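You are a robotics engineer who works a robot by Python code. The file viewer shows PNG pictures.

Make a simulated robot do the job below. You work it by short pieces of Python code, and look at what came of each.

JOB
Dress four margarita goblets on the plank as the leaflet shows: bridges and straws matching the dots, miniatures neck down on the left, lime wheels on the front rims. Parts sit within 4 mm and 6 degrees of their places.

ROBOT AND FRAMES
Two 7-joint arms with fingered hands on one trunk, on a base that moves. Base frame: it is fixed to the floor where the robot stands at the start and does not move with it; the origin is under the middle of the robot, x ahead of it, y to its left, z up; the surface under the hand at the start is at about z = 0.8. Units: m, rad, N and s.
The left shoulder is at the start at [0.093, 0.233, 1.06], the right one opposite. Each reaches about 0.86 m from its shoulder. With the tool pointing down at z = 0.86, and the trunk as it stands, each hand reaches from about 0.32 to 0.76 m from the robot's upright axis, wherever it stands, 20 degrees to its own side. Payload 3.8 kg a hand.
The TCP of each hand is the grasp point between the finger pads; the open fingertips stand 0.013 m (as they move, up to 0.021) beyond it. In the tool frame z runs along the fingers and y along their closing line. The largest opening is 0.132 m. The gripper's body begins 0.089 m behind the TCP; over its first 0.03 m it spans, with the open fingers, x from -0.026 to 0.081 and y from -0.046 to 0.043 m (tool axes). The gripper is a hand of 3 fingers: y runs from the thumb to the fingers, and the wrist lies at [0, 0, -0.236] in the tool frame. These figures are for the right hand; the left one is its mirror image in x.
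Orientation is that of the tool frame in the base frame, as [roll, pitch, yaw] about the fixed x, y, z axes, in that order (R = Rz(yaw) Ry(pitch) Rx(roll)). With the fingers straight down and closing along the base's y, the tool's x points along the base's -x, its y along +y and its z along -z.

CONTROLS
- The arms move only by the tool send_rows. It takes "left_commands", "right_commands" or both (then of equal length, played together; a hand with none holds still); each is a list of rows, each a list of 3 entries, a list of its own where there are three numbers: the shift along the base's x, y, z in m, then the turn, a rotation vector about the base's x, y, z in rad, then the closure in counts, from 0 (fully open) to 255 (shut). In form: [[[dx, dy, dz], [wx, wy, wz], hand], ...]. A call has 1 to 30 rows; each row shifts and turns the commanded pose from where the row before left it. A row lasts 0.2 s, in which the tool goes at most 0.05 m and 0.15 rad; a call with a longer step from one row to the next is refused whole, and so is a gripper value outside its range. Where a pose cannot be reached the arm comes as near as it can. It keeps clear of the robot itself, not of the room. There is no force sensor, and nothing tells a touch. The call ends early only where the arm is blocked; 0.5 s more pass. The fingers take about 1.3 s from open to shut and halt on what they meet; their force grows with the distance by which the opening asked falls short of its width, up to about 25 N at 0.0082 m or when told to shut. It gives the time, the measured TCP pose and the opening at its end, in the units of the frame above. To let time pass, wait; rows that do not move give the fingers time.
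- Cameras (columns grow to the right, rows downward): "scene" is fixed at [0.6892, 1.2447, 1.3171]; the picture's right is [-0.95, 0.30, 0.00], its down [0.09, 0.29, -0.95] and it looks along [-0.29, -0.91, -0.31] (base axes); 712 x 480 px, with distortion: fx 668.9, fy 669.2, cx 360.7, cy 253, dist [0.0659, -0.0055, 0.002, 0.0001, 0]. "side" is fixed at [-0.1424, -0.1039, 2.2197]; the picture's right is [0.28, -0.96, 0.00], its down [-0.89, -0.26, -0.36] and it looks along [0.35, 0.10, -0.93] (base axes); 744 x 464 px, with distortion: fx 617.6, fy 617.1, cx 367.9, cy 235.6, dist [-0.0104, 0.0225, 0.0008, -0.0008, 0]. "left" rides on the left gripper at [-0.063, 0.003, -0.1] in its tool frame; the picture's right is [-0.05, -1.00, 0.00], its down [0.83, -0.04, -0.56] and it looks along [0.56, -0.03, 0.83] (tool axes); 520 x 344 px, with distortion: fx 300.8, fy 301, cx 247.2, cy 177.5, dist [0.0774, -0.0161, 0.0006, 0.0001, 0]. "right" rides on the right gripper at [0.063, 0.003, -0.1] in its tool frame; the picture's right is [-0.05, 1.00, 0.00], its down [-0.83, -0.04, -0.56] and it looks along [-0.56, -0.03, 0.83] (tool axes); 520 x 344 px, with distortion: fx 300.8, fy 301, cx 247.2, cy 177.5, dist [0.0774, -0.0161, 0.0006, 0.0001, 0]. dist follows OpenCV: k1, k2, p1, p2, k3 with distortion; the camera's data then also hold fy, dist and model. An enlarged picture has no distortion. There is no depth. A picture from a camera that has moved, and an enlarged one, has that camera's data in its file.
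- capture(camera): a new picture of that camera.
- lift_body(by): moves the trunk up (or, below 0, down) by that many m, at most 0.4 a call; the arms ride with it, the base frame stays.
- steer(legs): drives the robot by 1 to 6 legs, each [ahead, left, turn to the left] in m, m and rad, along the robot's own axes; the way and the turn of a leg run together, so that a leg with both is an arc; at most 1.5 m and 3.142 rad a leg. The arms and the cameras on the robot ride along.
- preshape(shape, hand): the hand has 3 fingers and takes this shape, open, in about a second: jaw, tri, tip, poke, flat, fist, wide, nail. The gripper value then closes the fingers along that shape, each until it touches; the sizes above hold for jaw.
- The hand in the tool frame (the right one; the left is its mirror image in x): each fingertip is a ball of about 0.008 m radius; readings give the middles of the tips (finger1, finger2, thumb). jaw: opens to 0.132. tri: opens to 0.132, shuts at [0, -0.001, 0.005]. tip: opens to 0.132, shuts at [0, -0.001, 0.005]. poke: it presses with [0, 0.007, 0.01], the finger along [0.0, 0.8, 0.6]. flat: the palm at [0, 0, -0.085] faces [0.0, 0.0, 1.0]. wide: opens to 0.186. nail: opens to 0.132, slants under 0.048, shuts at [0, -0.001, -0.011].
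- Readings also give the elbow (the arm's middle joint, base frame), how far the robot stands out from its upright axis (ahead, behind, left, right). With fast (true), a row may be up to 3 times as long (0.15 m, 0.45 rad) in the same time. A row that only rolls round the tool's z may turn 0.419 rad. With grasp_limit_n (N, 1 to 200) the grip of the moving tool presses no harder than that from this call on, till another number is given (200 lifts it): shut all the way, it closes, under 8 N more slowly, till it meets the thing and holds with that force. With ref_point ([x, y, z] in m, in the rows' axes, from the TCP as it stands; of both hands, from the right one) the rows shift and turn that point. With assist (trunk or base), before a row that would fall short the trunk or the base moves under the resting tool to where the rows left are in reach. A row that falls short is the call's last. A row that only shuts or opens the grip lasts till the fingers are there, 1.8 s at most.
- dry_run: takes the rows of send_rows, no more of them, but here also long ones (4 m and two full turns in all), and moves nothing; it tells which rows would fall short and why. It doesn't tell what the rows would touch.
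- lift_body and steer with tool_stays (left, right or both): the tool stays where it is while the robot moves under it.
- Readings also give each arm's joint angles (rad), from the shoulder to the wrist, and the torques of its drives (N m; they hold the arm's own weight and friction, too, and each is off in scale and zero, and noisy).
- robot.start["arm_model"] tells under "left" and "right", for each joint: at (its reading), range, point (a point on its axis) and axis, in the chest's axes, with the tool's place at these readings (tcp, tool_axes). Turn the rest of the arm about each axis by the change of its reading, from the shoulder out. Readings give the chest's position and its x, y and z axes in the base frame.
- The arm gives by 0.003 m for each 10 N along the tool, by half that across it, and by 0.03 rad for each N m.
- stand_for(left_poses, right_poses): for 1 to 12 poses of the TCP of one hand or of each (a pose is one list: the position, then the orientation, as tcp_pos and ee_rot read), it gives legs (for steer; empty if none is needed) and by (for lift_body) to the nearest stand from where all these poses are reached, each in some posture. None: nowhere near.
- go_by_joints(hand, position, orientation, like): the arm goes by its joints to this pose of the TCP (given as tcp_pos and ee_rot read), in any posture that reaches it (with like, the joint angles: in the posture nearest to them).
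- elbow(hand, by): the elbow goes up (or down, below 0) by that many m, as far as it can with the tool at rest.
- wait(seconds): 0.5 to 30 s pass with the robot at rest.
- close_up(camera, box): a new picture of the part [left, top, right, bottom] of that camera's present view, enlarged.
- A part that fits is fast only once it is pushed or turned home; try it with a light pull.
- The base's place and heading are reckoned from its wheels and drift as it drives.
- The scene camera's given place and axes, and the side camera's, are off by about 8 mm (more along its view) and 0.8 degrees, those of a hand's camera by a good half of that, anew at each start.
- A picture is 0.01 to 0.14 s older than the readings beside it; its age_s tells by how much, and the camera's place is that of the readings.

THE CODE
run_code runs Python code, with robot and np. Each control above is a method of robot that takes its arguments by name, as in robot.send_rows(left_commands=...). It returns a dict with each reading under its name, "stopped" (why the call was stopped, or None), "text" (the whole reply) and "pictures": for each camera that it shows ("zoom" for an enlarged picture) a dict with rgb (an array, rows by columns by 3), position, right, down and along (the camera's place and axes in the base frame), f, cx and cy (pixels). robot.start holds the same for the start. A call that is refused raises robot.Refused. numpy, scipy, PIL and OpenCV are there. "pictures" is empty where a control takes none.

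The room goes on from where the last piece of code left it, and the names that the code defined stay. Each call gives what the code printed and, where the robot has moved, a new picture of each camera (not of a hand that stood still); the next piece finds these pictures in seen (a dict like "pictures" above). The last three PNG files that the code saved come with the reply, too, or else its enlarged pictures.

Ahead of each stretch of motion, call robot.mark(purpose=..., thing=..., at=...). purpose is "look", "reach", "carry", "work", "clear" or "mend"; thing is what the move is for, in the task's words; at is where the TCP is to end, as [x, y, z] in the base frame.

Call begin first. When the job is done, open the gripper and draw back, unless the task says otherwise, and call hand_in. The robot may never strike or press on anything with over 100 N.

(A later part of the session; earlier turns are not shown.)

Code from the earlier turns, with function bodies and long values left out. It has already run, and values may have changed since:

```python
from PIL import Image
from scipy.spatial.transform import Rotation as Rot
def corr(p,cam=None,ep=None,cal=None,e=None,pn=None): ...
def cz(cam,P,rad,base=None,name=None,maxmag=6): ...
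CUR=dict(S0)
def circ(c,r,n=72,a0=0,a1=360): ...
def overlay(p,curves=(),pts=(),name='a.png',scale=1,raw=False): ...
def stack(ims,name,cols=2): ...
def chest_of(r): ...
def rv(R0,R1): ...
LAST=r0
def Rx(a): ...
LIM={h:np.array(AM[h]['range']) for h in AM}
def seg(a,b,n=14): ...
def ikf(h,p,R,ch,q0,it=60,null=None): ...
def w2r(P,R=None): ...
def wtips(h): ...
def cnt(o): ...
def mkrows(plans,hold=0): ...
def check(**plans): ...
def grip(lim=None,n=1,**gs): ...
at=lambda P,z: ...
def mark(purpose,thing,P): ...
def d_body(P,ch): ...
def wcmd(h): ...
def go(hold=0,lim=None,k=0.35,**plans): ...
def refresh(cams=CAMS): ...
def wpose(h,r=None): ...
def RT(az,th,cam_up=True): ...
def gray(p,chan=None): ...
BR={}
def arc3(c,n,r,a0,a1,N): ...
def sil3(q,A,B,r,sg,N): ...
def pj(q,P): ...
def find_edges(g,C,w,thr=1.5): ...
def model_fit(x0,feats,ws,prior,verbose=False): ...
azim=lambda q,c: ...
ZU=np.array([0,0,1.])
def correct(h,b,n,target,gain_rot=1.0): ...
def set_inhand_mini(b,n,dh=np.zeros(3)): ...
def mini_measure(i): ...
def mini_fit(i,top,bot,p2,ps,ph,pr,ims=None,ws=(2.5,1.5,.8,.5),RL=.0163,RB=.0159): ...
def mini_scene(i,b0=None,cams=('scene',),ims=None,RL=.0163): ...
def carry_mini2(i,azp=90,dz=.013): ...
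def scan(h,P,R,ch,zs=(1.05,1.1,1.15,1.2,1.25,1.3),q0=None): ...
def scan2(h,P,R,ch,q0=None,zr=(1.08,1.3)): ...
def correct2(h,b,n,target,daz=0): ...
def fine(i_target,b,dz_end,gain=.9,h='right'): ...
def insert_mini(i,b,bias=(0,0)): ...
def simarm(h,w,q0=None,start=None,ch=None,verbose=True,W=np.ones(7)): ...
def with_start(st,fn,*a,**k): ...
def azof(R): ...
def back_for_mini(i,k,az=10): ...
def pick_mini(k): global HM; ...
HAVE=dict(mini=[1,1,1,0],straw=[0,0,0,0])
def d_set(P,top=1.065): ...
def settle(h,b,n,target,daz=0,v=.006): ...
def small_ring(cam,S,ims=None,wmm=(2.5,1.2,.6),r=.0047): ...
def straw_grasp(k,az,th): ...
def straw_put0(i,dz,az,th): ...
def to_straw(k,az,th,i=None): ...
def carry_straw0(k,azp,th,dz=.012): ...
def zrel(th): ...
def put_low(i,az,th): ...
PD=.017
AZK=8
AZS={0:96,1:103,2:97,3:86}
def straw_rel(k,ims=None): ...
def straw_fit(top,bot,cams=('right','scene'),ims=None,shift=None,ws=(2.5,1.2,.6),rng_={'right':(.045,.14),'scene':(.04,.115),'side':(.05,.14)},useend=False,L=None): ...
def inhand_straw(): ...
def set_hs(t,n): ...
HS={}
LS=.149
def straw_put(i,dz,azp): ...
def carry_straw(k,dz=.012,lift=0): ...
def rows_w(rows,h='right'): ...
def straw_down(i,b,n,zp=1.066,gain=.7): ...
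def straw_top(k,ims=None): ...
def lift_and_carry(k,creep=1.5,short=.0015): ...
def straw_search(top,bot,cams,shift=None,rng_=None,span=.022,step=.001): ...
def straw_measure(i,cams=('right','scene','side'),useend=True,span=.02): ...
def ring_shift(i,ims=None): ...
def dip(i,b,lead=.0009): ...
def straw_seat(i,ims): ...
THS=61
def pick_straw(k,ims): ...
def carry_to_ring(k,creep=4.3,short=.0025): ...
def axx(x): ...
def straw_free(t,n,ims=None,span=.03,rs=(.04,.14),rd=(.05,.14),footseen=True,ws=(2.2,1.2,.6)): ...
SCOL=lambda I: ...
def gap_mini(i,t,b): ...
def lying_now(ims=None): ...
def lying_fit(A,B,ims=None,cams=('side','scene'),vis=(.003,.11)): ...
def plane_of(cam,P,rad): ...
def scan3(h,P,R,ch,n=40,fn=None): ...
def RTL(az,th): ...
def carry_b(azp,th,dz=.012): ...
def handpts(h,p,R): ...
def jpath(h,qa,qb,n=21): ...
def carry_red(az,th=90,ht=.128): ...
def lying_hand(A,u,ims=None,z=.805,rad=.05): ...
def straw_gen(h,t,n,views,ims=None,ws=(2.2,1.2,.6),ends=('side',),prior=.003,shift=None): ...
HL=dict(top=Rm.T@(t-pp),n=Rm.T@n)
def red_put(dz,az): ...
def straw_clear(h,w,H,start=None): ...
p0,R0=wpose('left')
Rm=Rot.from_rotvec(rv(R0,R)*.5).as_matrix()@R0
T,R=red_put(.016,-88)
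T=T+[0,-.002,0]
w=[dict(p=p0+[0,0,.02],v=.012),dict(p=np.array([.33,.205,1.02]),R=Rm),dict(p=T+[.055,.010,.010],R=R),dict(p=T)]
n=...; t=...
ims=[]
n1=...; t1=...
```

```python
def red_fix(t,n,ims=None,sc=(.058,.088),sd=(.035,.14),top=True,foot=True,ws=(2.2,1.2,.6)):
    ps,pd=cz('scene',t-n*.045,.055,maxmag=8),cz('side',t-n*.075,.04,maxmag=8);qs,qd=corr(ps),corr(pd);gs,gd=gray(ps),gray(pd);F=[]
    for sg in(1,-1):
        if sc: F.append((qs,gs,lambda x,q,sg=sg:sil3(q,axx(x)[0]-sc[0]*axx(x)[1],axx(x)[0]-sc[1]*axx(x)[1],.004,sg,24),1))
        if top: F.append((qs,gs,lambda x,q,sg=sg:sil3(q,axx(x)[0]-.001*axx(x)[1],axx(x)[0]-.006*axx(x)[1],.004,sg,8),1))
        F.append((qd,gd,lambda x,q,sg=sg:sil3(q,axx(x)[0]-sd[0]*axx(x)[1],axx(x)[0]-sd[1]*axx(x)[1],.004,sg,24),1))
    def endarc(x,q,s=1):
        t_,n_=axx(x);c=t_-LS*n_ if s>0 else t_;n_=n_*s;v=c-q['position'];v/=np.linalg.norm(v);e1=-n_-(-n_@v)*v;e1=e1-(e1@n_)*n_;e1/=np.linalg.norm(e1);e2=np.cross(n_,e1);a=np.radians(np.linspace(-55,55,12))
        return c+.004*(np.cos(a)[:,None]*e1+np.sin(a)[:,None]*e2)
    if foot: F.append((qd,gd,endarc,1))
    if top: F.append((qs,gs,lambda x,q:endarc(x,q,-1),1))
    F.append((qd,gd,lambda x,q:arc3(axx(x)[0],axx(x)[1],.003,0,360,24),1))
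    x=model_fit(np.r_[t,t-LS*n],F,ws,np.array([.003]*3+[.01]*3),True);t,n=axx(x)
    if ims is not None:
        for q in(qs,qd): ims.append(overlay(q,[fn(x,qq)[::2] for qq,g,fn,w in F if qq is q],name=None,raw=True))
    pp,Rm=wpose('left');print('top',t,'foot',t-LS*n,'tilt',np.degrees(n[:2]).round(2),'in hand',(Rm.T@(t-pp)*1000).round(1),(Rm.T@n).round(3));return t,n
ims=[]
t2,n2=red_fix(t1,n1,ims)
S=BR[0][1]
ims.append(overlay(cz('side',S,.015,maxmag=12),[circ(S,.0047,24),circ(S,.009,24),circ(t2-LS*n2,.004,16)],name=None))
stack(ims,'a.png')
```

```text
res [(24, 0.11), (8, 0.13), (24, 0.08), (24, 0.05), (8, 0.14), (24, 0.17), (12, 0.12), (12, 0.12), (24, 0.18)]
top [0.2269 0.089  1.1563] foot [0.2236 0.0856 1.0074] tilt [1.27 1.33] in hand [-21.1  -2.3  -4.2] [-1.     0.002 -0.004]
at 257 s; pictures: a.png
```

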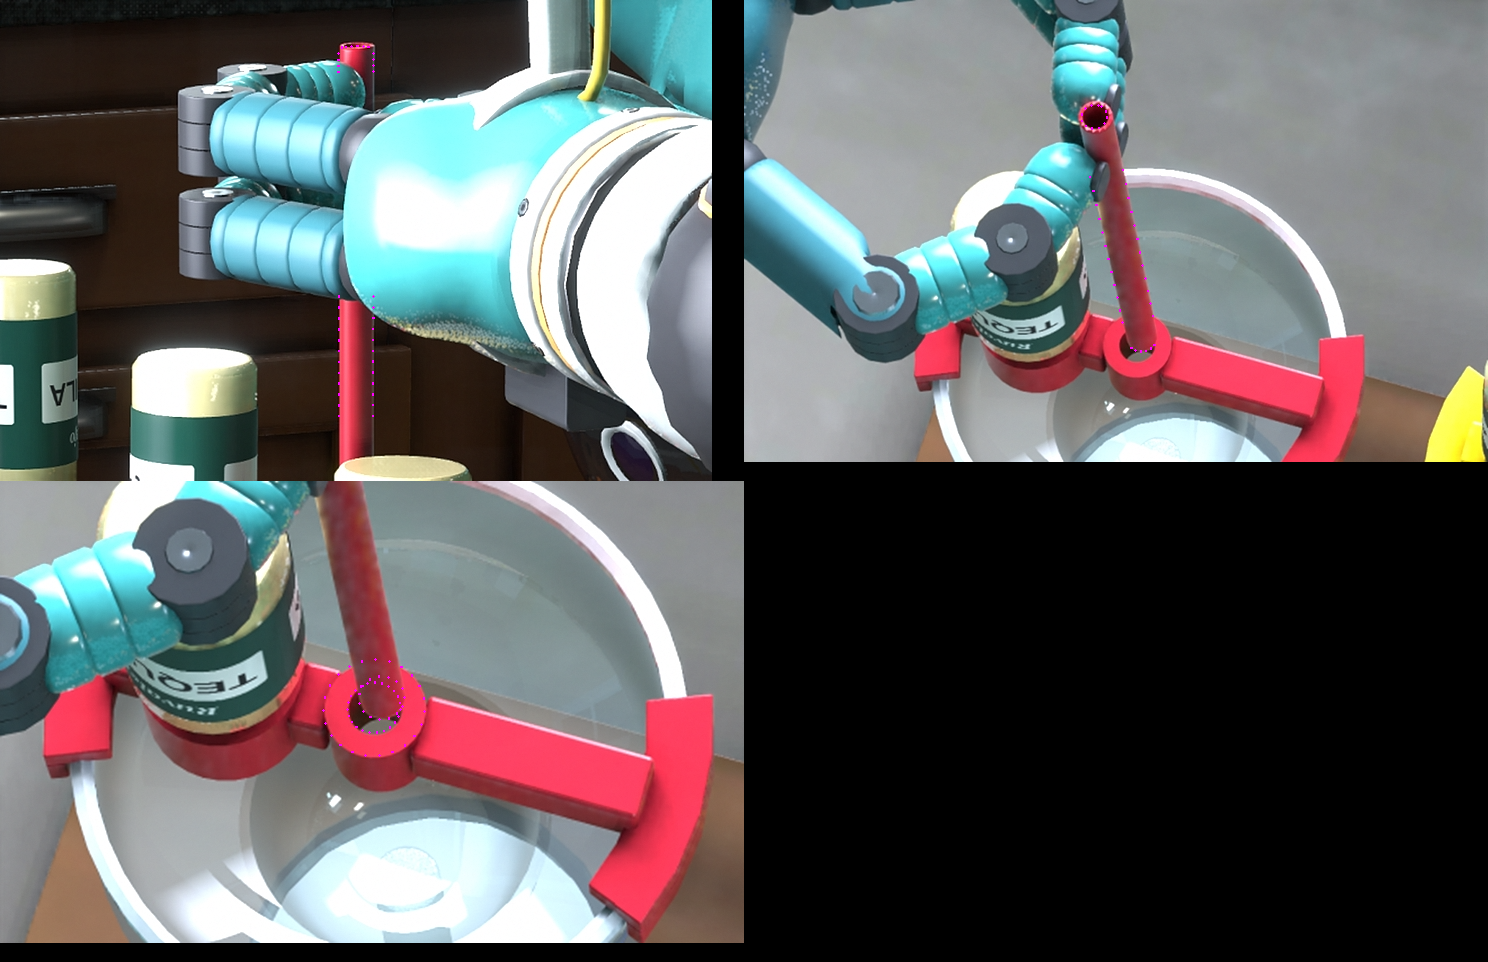

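```python
pp,Rm=wpose('left');HL={'top':Rm.T@(t2-pp),'n':Rm.T@n2}
w=settle('left',t2-LS*n2,n2,S+[0,0,.004])
go(left=w,k=0);refresh()
p,Rm_=wpose('left');ims=[]
t3,n3=red_fix(p+Rm_@HL['top'],Rm_@HL['n'],ims,sc=(.058,.074))
ims.append(overlay(cz('side',S,.015,maxmag=12),[circ(S,.0047,24),circ(S,.009,24),circ(t3-LS*n3,.004,16)],name=None))
print((t3-LS*n3-S)*1000)
stack(ims,'a.png')
```

```text
stopped None t 257.4 base [-0.0842, -0.0393, 0.109] chest [-0.0756, -0.0384, 1.1532] 15.4
left [0.227, 0.0821, 1.1213] [1.14, 1.567, -0.4] open 0.0022 q [1.175, 1.667, -1.07, 2.309, 0.286, 0.724, 2.735] el [0.0101, 0.5176, 1.2008]
right [0.4176, -0.0813, 1.1789] [-3.133, -1.044, 1.041] open 0.0182 q [1.913, 1.56, -1.264, 2.161, -1.349, 0.592, -1.365] el [0.1705, -0.52, 1.2712]
  err left [ 0.7 -0.9 -0.7] [-0.22 -0.02 -0.05] n 3
   res [(24, 0.11), (8, 0.09), (24, 0.08), (24, 0.01), (8, 0.15), (24, 0.11), (12, 0.1), (10, 0.09), (24, 0.22)]
top [0.2269 0.0886 1.1434] foot [0.2272 0.0878 0.9944] tilt [-0.09  0.32] in hand [-22.5  -2.4  -5.7] [-1.     0.002 -0.004]
[ 0.5056 -1.1928  4.1315]
at 257 s; pictures: scene, left, side, a.png
```

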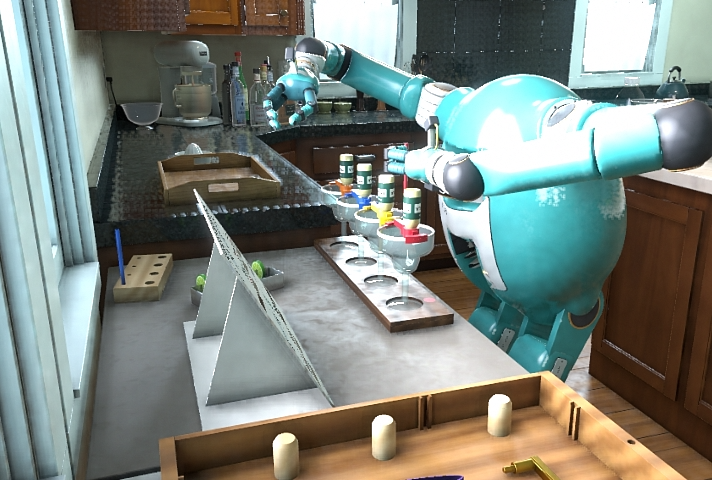

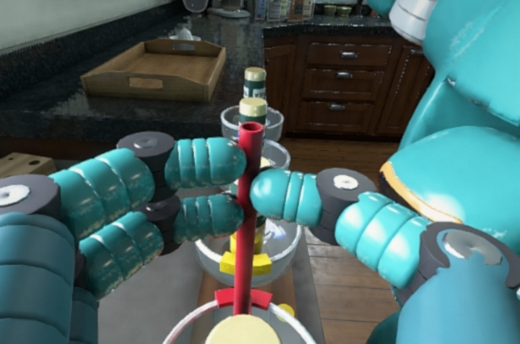

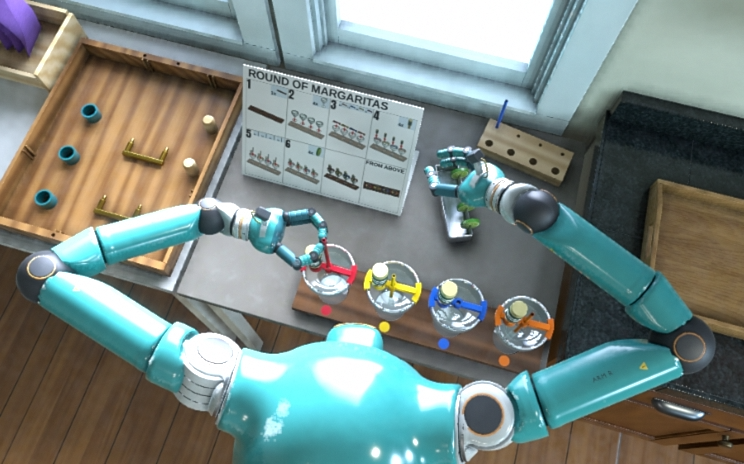

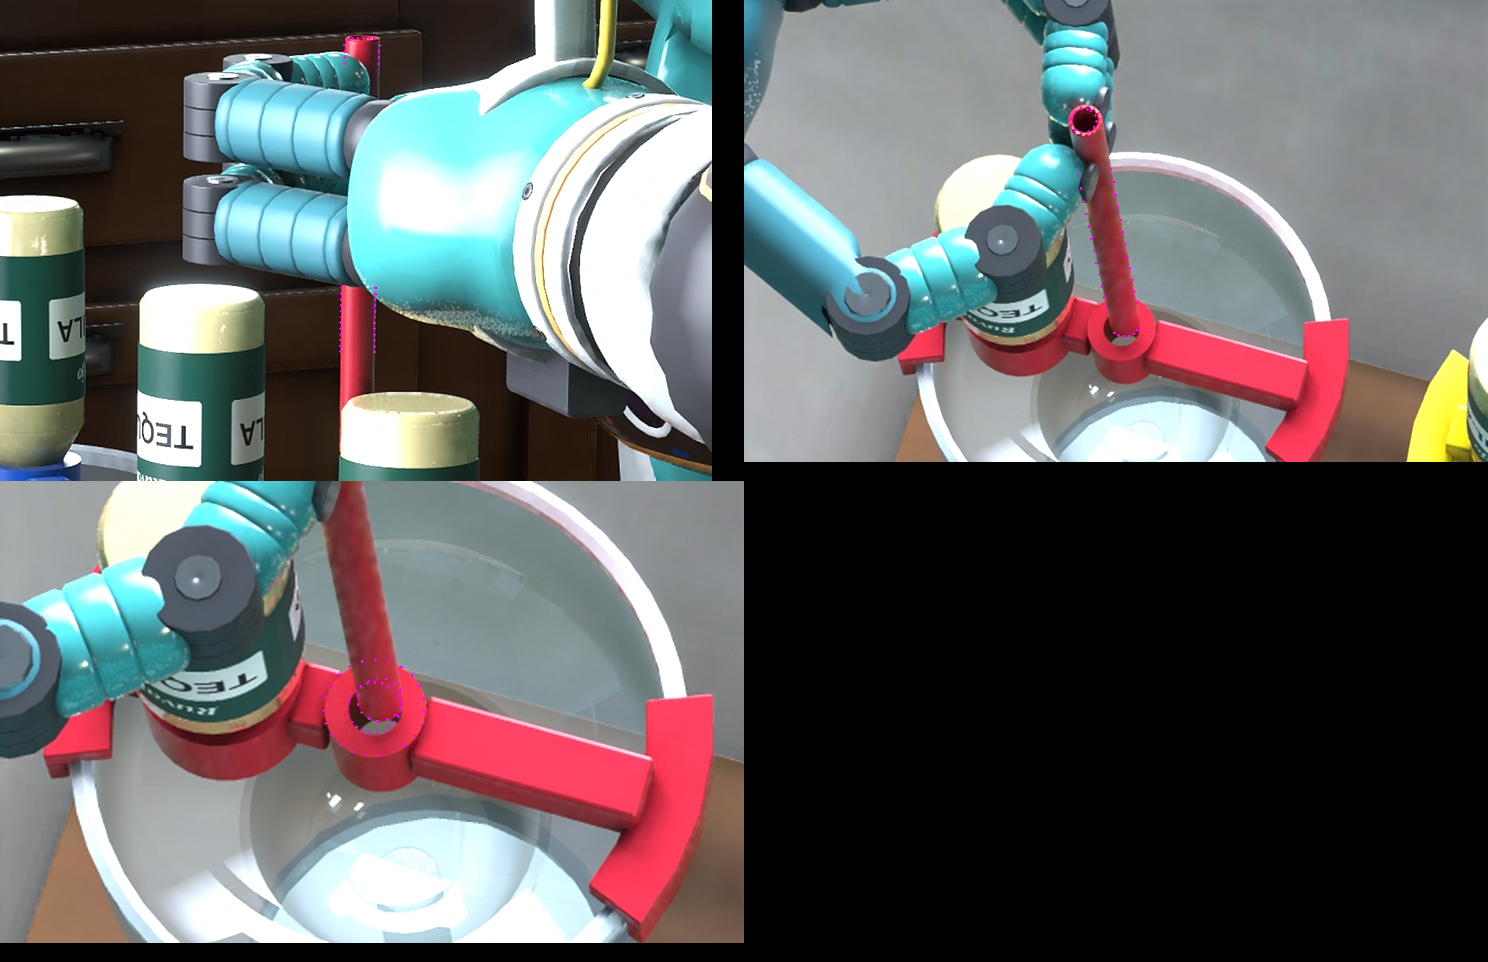

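```python
p=cz('side',S,.015,maxmag=8);q,g=corr(p),gray(p)
F=[(q,g,lambda x,q:arc3(np.r_[x[:2],S[2]],ZU,.0047,0,360,48),1)]
P=arc3(S,ZU,.0047,0,360,48);ang=np.degrees(np.arctan2(P[:,1]-S[1],P[:,0]-S[0]));m=(ang>70)|(ang<-130)
Po=arc3(S,ZU,.009,0,360,48);mo=((ang>40)&(ang<70))|((ang>120))|(ang<-140)|((ang<-25)&(ang>-60))
F=[(q,g,lambda x,q:arc3(np.r_[x[:2],S[2]],ZU,.0047,0,360,48)[m],1),(q,g,lambda x,q:arc3(np.r_[x[:2],S[2]],ZU,.009,0,360,48)[mo],1)]
x=model_fit(S[:2].copy(),F,(1.2,.6),np.array([.003]*2),True);print(x,(x-S[:2])*1000)
im=overlay(q,[fn(x,q) for _,_,fn,_ in F],name=None,raw=True)
im.crop((272,131,472,331)).resize((800,800),Image.BICUBIC).save('a.png')
```

```text
   res [(21, 0.05), (21, 0.03)]
[0.2265 0.089 ] [-0.1225 -0.0408]
at 257 s; pictures: a.png
```

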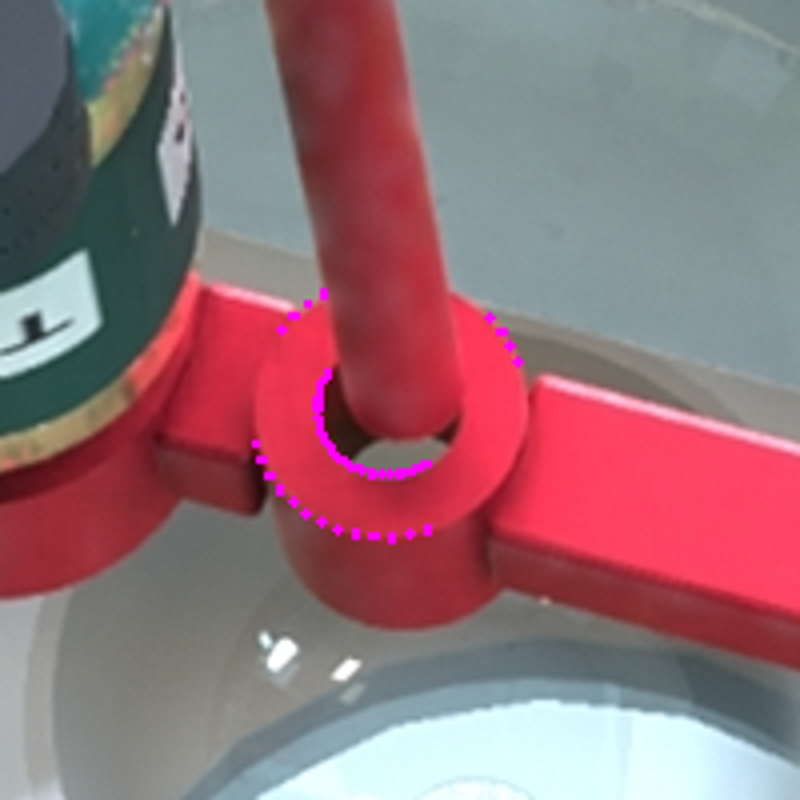

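```python
S0=np.r_[x,S[2]]
rows_w([[-.0003,.0011,-.0008],[0,0,-.0016]],'left');refresh()
ims=[]
t4,n4=red_fix(t3+[-.0005,.0011,-.0024],n3,ims,sc=(.058,.072))
ims.append(overlay(cz('side',S,.015,maxmag=12),[circ(S0,.0047,24),circ(t4-LS*n4,.004,16)],name=None).crop((272,131,472,331)).resize((460,460),Image.BICUBIC))
print((t4-LS*n4-S0)*1000)
stack(ims,'a.png')
```

```text
stopped None t 258.1 base [-0.0842, -0.0393, 0.109] chest [-0.0756, -0.0385, 1.1532] 15.4
left [0.2268, 0.0836, 1.1209] [1.076, 1.569, -0.464] open 0.0022 q [1.169, 1.667, -1.073, 2.306, 0.284, 0.73, 2.728] el [0.0091, 0.5169, 1.2002]
right [0.4176, -0.0814, 1.1788] [-3.133, -1.044, 1.041] open 0.0182 q [1.913, 1.56, -1.264, 2.161, -1.349, 0.59, -1.365] el [0.1705, -0.52, 1.2712]
   res [(24, 0.12), (8, 0.11), (24, 0.17), (24, 0.06), (8, 0.05), (23, 0.08), (12, 0.01), (12, 0.03), (24, 0.04)]
top [0.2268 0.0895 1.1417] foot [0.2269 0.089  0.9927] tilt [-0.04  0.22] in hand [-21.3  -2.4  -4.2] [-1.     0.002 -0.003]
[0.3541 0.002  2.3644]
at 258 s; pictures: scene, left, side, a.png
```

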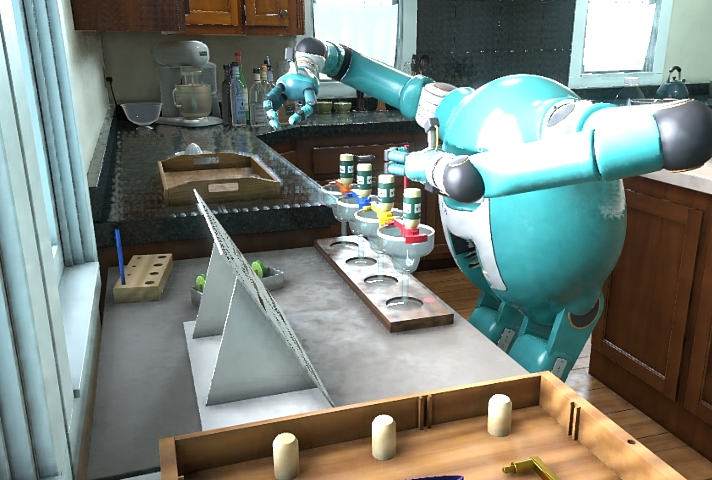

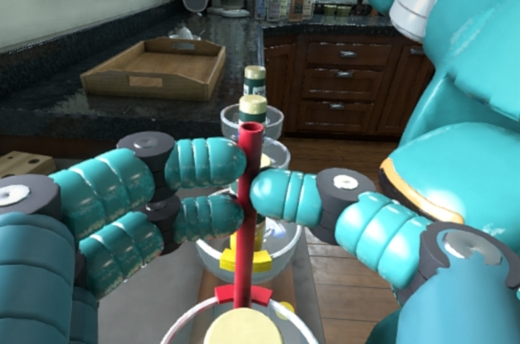

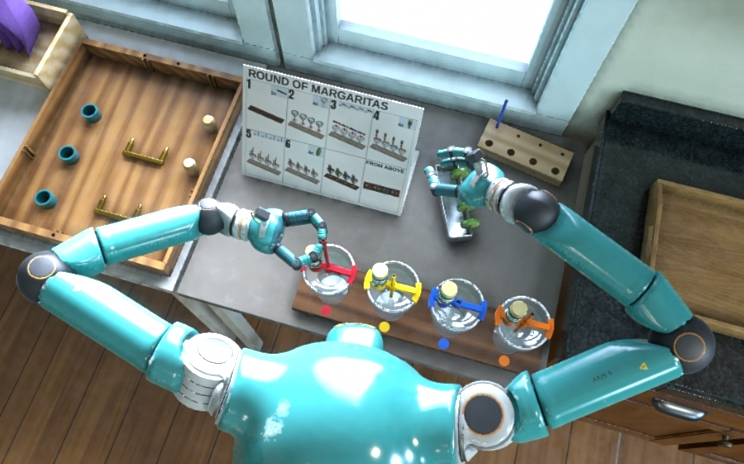

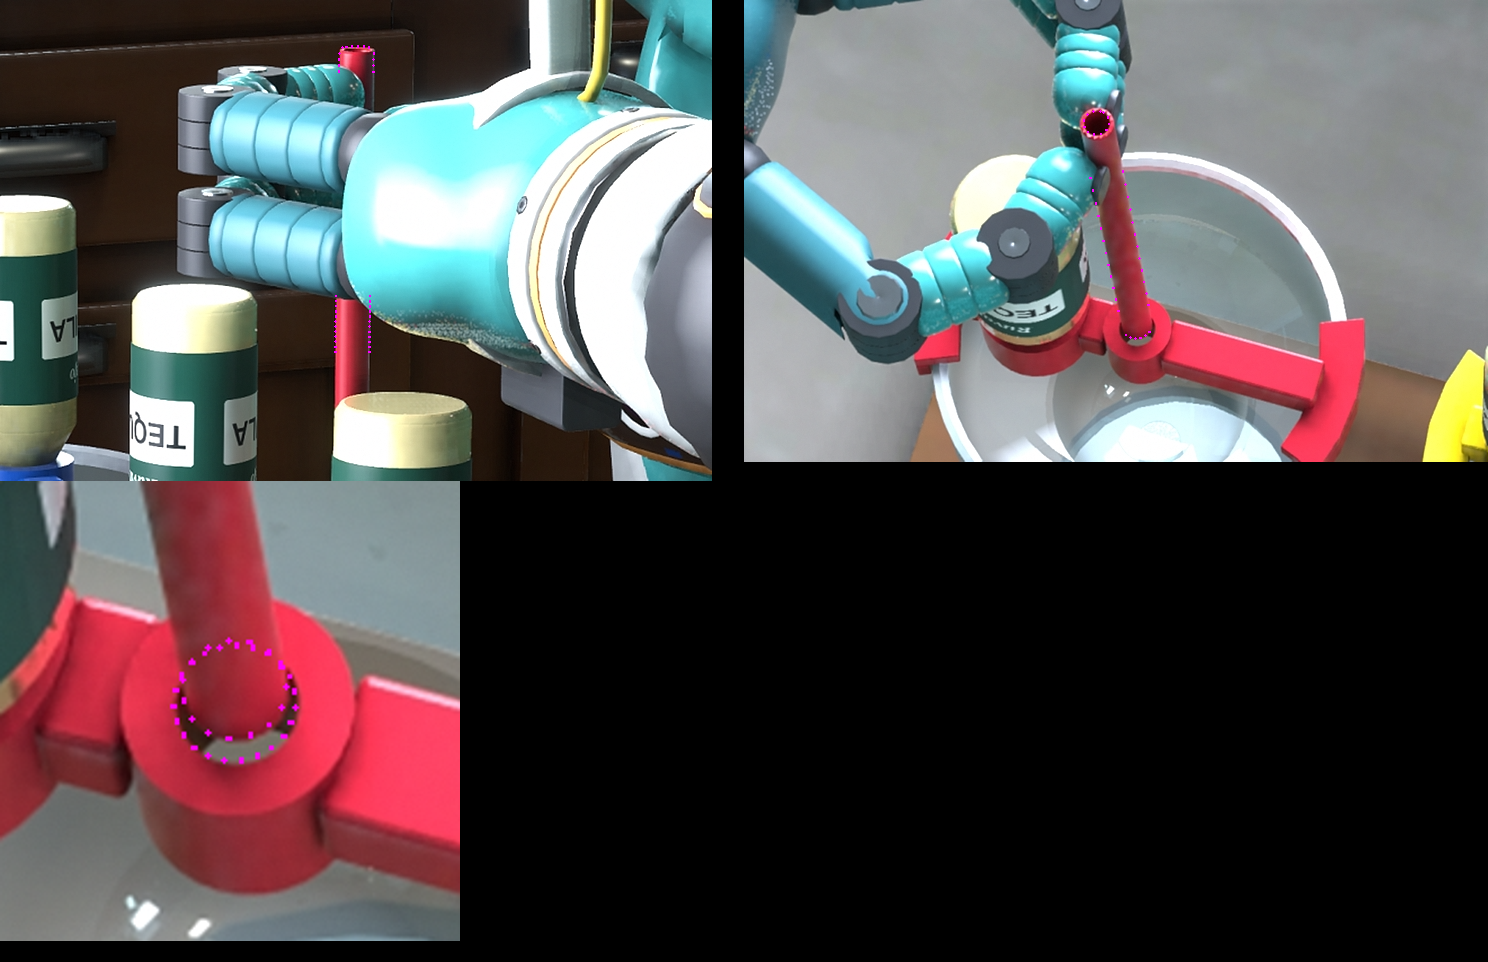

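```python
rows_w([[-.0002,0,-.002],[0,0,-.003],[0,0,-.004]],'left');refresh()
ims=[]
t5,n5=red_fix(t4+[0,0,-.009],n4,ims,sc=(.056,.063),sd=(.035,.125),foot=False)
ims.append(overlay(cz('side',S,.015,maxmag=12),[circ(S0,.0047,24)],name=None).crop((272,131,472,331)).resize((460,460),Image.BICUBIC))
print((t5-LS*n5-S0)*1000)
stack(ims,'a.png')
```

```text
stopped None t 259.0 base [-0.0842, -0.0393, 0.109] chest [-0.0756, -0.0384, 1.1532] 15.4
left [0.2271, 0.0835, 1.1103] [0.409, 1.57, -1.13] open 0.0022 q [1.152, 1.655, -1.082, 2.302, 0.278, 0.73, 2.709] el [0.0087, 0.5173, 1.194]
right [0.4176, -0.0813, 1.1788] [-3.133, -1.044, 1.041] open 0.0182 q [1.913, 1.56, -1.264, 2.161, -1.349, 0.592, -1.365] el [0.1712, -0.5203, 1.2692]
   res [(20, 0.18), (8, 0.09), (24, 0.1), (24, 0.08), (8, 0.06), (24, 0.09), (12, 0.04), (24, 0.07)]
top [0.2267 0.0897 1.133 ] foot [0.2272 0.0893 0.984 ] tilt [-0.17  0.15] in hand [-23.   -2.8  -4.4] [-1.    -0.002 -0.001]
[ 0.6487  0.3506 -6.2913]
at 259 s; pictures: scene, left, side, a.png
```

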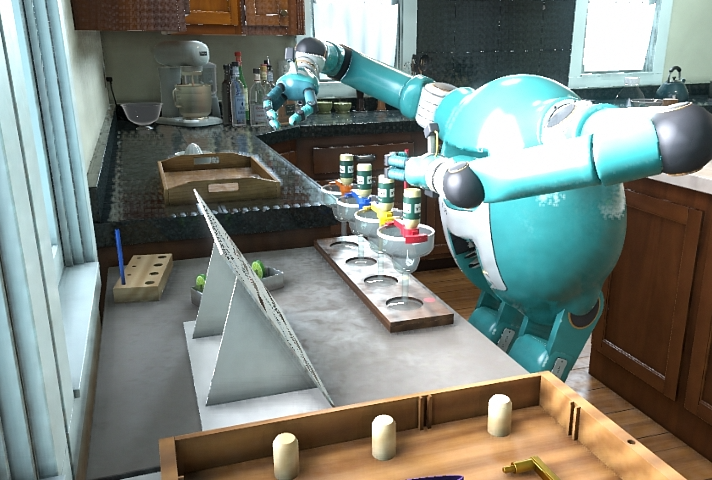

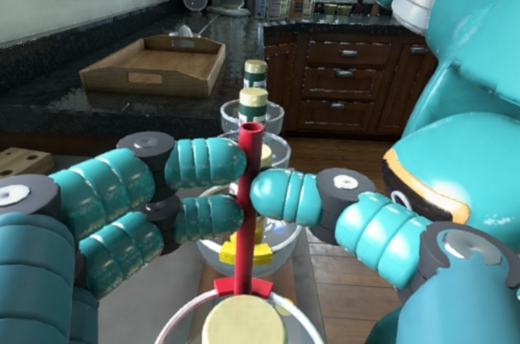

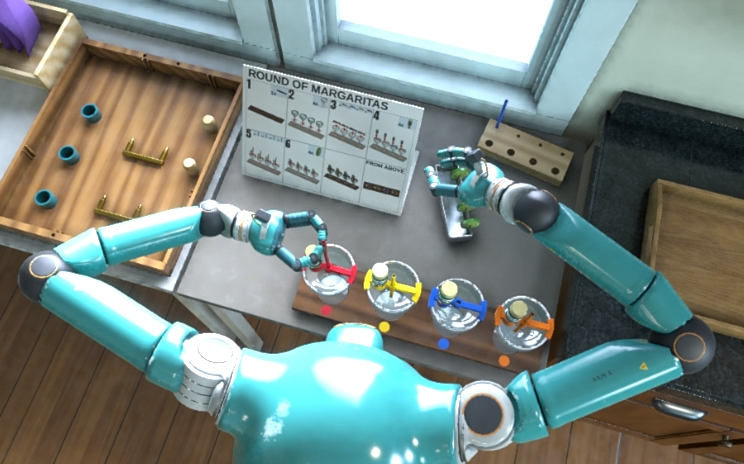

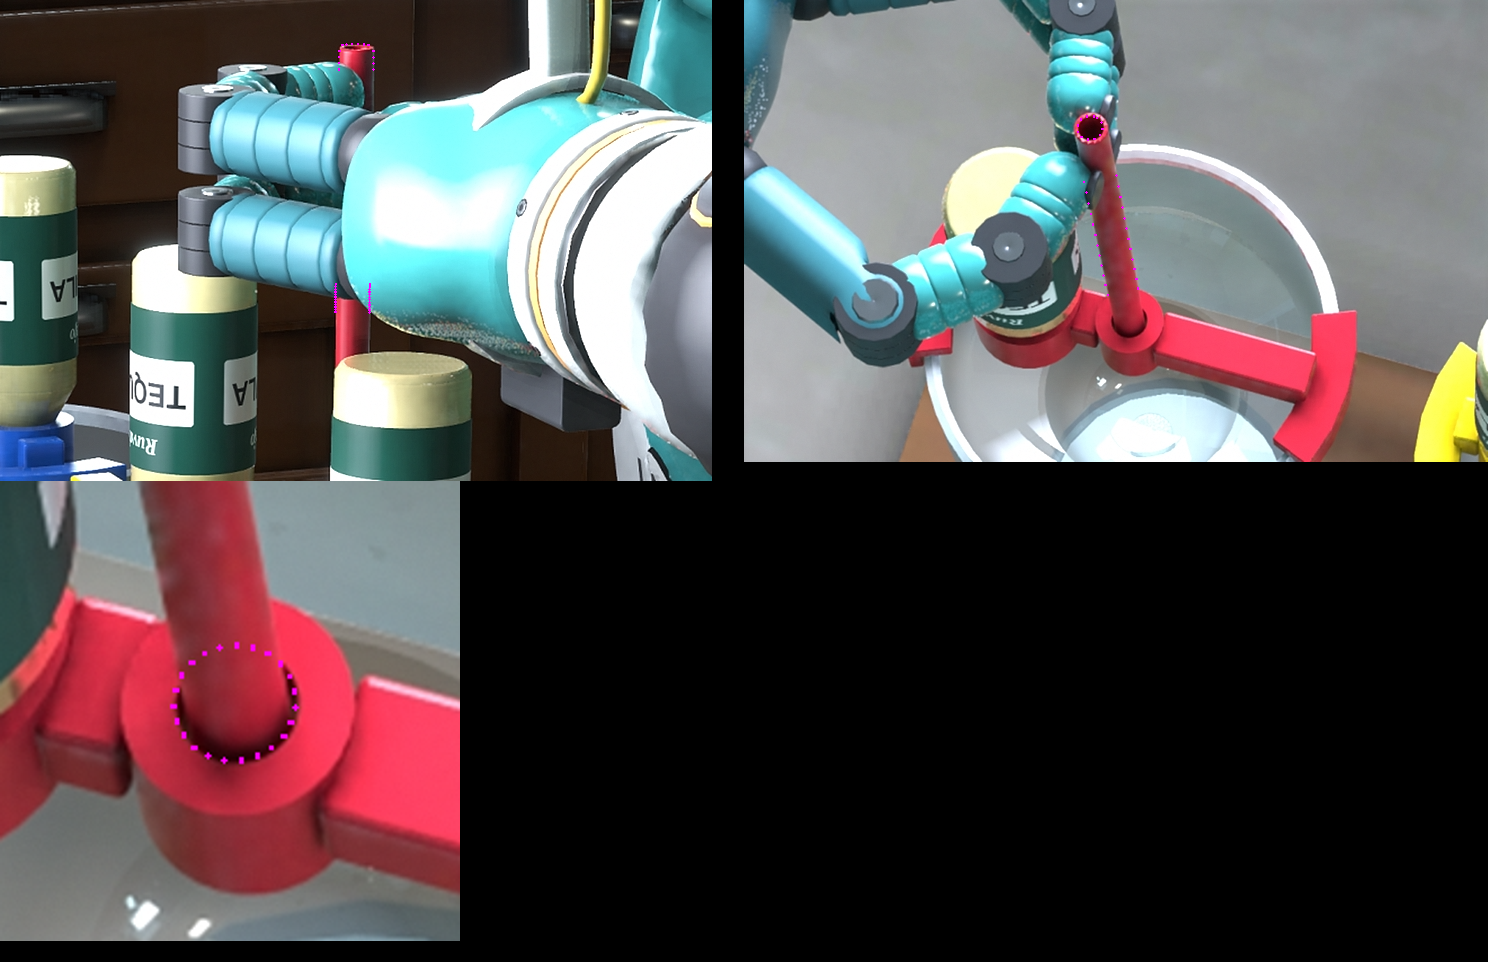

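```python
tp=wtips('left');print(tp)
pp,Rm=wpose('left')
ims=[]
M=BR[0][0]
for v in (tp.values() if isinstance(tp,dict) else tp): print((np.array(v)-t5)*1000, np.linalg.norm((np.array(v)-M)[:2])*1000-16.3-8)
p=cz('side',pp+[0,.03,0],.05)
im=overlay(p,[circ(at(M,pp[2]+.012),.0163,40),circ(at(M,pp[2]+.012),.0005,4)],name=None)
im2=overlay(p,[circ(at(M,pp[2]),.0163,40),circ(at(M,1.064),.0163,20)],name=None)
stack([im,im2],'a.png')
```

```text
[[0.2372 0.0963 1.1219]
 [0.2371 0.0959 1.0978]
 [0.2188 0.0978 1.1101]]
[ 10.4846   6.6511 -11.0976] -0.12741733137358935
[ 10.3178   6.2066 -35.197 ] 0.2028650526859863
[ -7.968    8.0905 -22.9146] -2.4720312289021713
at 259 s; pictures: a.png
```

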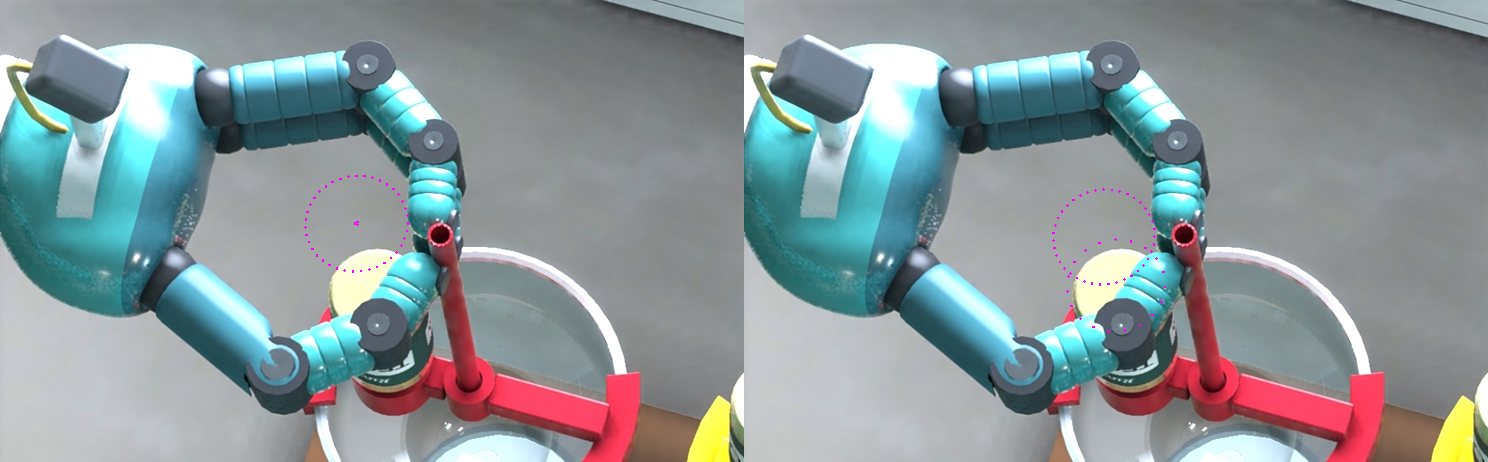

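```python
rows_w([[-.0002,-.0001,-.005],[-.0002,-.0002,-.008],[0,0,-.009],[0,0,-.006]],'left')
mark('clear','red straw',[.25,.30,1.13])
grip(left=cnt(.018));refresh()
ims=[];straw_seat(0,ims);ims.append(cz('scene',S+[0,0,.04],.08));stack(ims,'a.png')
```

```text
stopped None t 260.2 base [-0.0842, -0.0393, 0.109] chest [-0.0756, -0.0384, 1.1532] 15.4
left [0.2261, 0.0832, 1.0835] [0.752, 1.57, -0.789] open 0.0022 q [1.101, 1.614, -1.11, 2.283, 0.25, 0.728, 2.648] el [0.0113, 0.5181, 1.1799]
right [0.4176, -0.0813, 1.1789] [-3.133, -1.044, 1.041] open 0.0182 q [1.913, 1.56, -1.264, 2.161, -1.349, 0.592, -1.365] el [0.1695, -0.5192, 1.2692]
stopped None t 261.4 base [-0.0842, -0.0393, 0.109] chest [-0.0757, -0.0384, 1.1532] 15.4
left [0.2261, 0.0831, 1.0837] [1.129, 1.57, -0.407] open 0.017 q [1.103, 1.614, -1.11, 2.283, 0.25, 0.728, 2.649] el [0.0113, 0.5181, 1.1799]
right [0.4176, -0.0814, 1.1789] [-3.133, -1.044, 1.041] open 0.0182 q [1.913, 1.56, -1.264, 2.161, -1.349, 0.59, -1.365] el [0.1695, -0.5192, 1.2692]
left [[-0.0114, 0.0169, -0.0112], [0.0118, 0.0162, -0.0107], [-0.0002, -0.0176, -0.0125]]
at 261 s; pictures: scene, left, side, a.png
```

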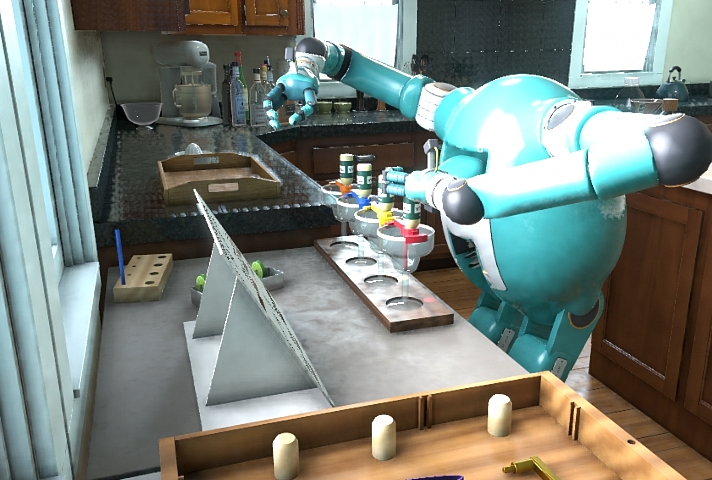

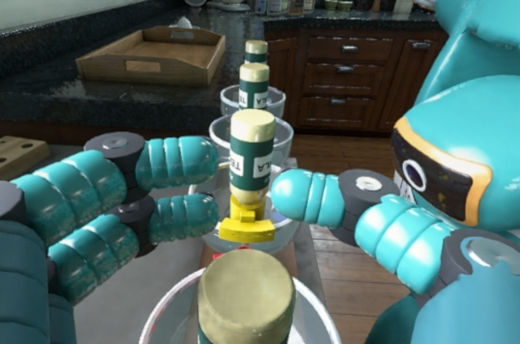

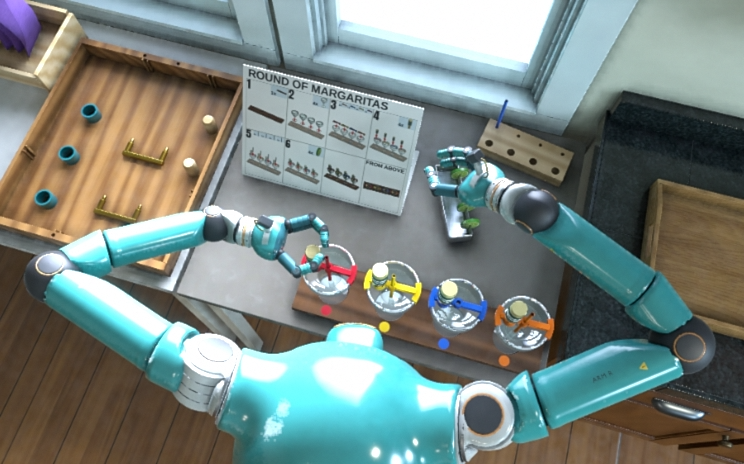

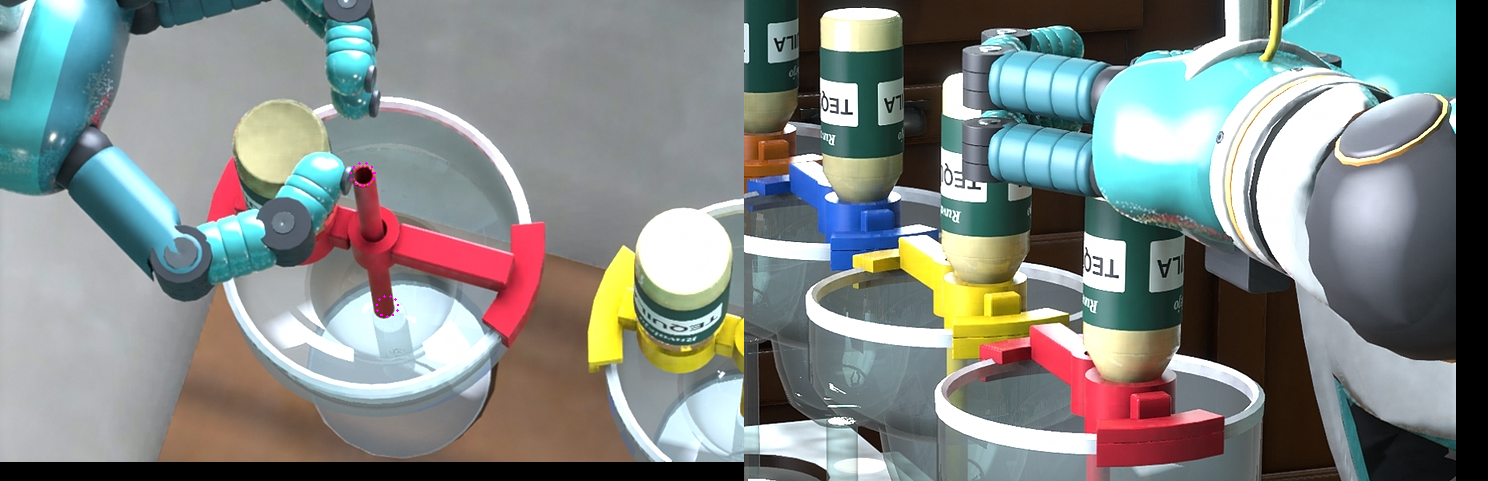

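```python
HAVE['straw'][0]=1 if isinstance(HAVE,dict) else None
print(HAVE);print(LIM)
print(HS if 'HS' in globals() else None, THS,AZK,AZS,PD)
```

```text
{'mini': [1, 1, 1, 1], 'straw': [1, 1, 0, 1]}
{'left': array([[-1.1519,  2.9671],
       [-0.4014,  2.5656],
       [-2.5656,  2.5656],
       [ 0.0349,  2.5133],
       [-2.8623,  2.8623],
       [-2.0071,  2.0071],
       [-3.002 ,  3.002 ]]), 'right': array([[-1.1519,  2.9671],
       [-0.4014,  2.5656],
       [-2.5656,  2.5656],
       [ 0.0349,  2.5133],
       [-2.8623,  2.8623],
       [-2.0071,  2.0071],
       [-3.002 ,  3.002 ]])}
{'top': array([ 0.0089,  0.0014, -0.0093]), 'n': array([ 0.3774,  0.197 , -0.9049])} 61 8 {0: 96, 1: 103, 2: 97, 3: 86} 0.017
at 261 s; pictures: none, as the robot has not moved
```

```python
ch=chest_of(LAST)
pl,Rl=wcmd('left')
wl=[dict(p=pl+[0,0,.022],b=.012,v=.02),dict(p=np.array([.185,.245,1.11]),R=RTL(-92,90),g=cnt(.06))]
simarm('left',wl);rows,smp=mkrows({'left':wl})
print([(round(d_set(handpts('left',p,R)).min(),3),round(d_body(handpts('left',p,R),ch).min(),3)) for p,R in zip(*smp['left'])])
q0=np.array(LAST['right_joint angles'])
P1,R1=np.array([.60,-.25,1.12]),RT(25,80)
for like in([2.47,1.43,-2.55,1.92,2.51,.5,1.13],[2.47,1.43,-2.55,1.92,2.51-np.pi,-.5,1.13-np.pi]):
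    q1,e,pts=ikf('right',*w2r(P1,R1),ch,np.array(like),50);print('q1',q1.round(2),e)
    print(jpath('right',q0,q1,9).round(3))
    G,RG=straw_grasp('B',25,80)
    w1=[dict(p=G-RG[:,2]*.03+[0,0,.02],R=RG),dict(p=G)]
    q2,st=simarm('right',w1,q1,(P1,R1))
    w2=with_start(st,carry_b,117,80)
    q3,_=simarm('right',w2,q2,st)
```

```text
rows 8 maxerr 0.0000 max q4 2.30 min margins [1.84 0.59 1.4  0.22 2.57 0.6  0.31] clear set 0.149 leaf 0.313
  elbow z [1.19 1.22 1.24 1.25] end q [ 1.    1.97 -1.17  2.03  0.27  1.41  2.61] el [-0.068  0.511  1.255]
[(np.float64(0.042), np.float64(0.107)), (np.float64(0.047), np.float64(0.107)), (np.float64(0.048), np.float64(0.11)), (np.float64(0.041), np.float64(0.122)), (np.float64(0.047), np.float64(0.144)), (np.float64(0.068), np.float64(0.149)), (np.float64(0.089), np.float64(0.153)), (np.float64(0.102), np.float64(0.157)), (np.float64(0.106), np.float64(0.158))]
q1 [ 2.47  1.43 -2.55  1.92  2.51  0.5   1.13] 4.228951586315027e-06
[[ 0.417 -0.081  1.178  0.167  0.205  0.249  0.162  1.171]
 [ 0.376 -0.064  1.151  0.147  0.222  0.244  0.163  1.116]
 [ 0.349 -0.049  1.154  0.094  0.255  0.203  0.164  1.108]
 [ 0.35  -0.04   1.174  0.108  0.25   0.185  0.164  1.124]
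 [ 0.381 -0.042  1.196  0.114  0.216  0.217  0.155  1.123]
 [ 0.436 -0.062  1.206  0.137  0.195  0.246  0.148  1.144]
 [ 0.501 -0.104  1.196  0.173  0.163  0.293  0.142  1.127]
 [ 0.56  -0.169  1.165  0.168  0.16   0.346  0.138  1.122]
 [ 0.596 -0.252  1.12   0.175  0.209  0.359  0.138  1.104]]
 rows 10 maxerr 0.0000 max q4 1.91 min margins [0.53 1.15 0.04 0.61 0.37 1.4  1.31] clear set 0.047 leaf 0.240
  elbow z [1.32 1.3  1.26 1.2  1.17] end q [ 1.75  0.81 -2.24  0.98  2.13  0.54  1.69] el [ 0.307 -0.355  1.159]
 rows 25 maxerr 0.0000 max q4 2.07 min margins [0.35 0.76 0.02 0.45 0.45 0.68 0.17] clear set 0.053 leaf 0.240
  elbow z [1.17 1.19 1.23 1.28 1.28 1.3  1.3  1.3  1.29 1.28 1.28 1.28 1.28] end q [ 2.41  1.71 -2.55  2.06  0.12  1.29  2.6 ] el [ 0.116 -0.545  1.281]
q1 [ 2.47  1.43 -2.55  1.92 -0.63 -0.5  -2.02] 4.235662292145375e-06
[[ 0.417 -0.081  1.178  0.167  0.205  0.249  0.162  1.171]
 [ 0.426 -0.072  1.168  0.163  0.188  0.255  0.163  1.161]
 [ 0.441 -0.069  1.16   0.163  0.171  0.267  0.164  1.149]
 [ 0.462 -0.075  1.152  0.166  0.153  0.282  0.164  1.136]
 [ 0.488 -0.089  1.144  0.172  0.139  0.3    0.155  1.125]
 [ 0.516 -0.113  1.136  0.169  0.139  0.321  0.148  1.115]
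 [ 0.546 -0.149  1.128  0.169  0.14   0.334  0.142  1.108]
 [ 0.573 -0.195  1.122  0.171  0.162  0.346  0.139  1.103]
 [ 0.596 -0.252  1.12   0.175  0.209  0.359  0.138  1.104]]
 rows 10 maxerr 0.0000 max q4 1.91 min margins [0.53 1.15 0.04 0.61 1.85 1.41 1.  ] clear set 0.047 leaf 0.240
  elbow z [1.32 1.3  1.26 1.2  1.17] end q [ 1.75  0.81 -2.24  0.98 -1.01 -0.54 -1.45] el [ 0.307 -0.355  1.159]
 rows 25 maxerr 0.0377 max q4 2.00 min margins [0.43 0.87 0.02 0.51 0.02 0.63 1.22] clear set 0.053 leaf 0.240
  elbow z [1.17 1.19 1.23 1.28 1.28 1.3  1.3  1.3  1.29 1.3  1.3  1.3  1.29] end q [ 2.31  1.55 -2.55  2.   -2.84 -1.34 -0.71] el [ 0.159 -0.518  1.289]
at 261 s; pictures: none, as the robot has not moved
```

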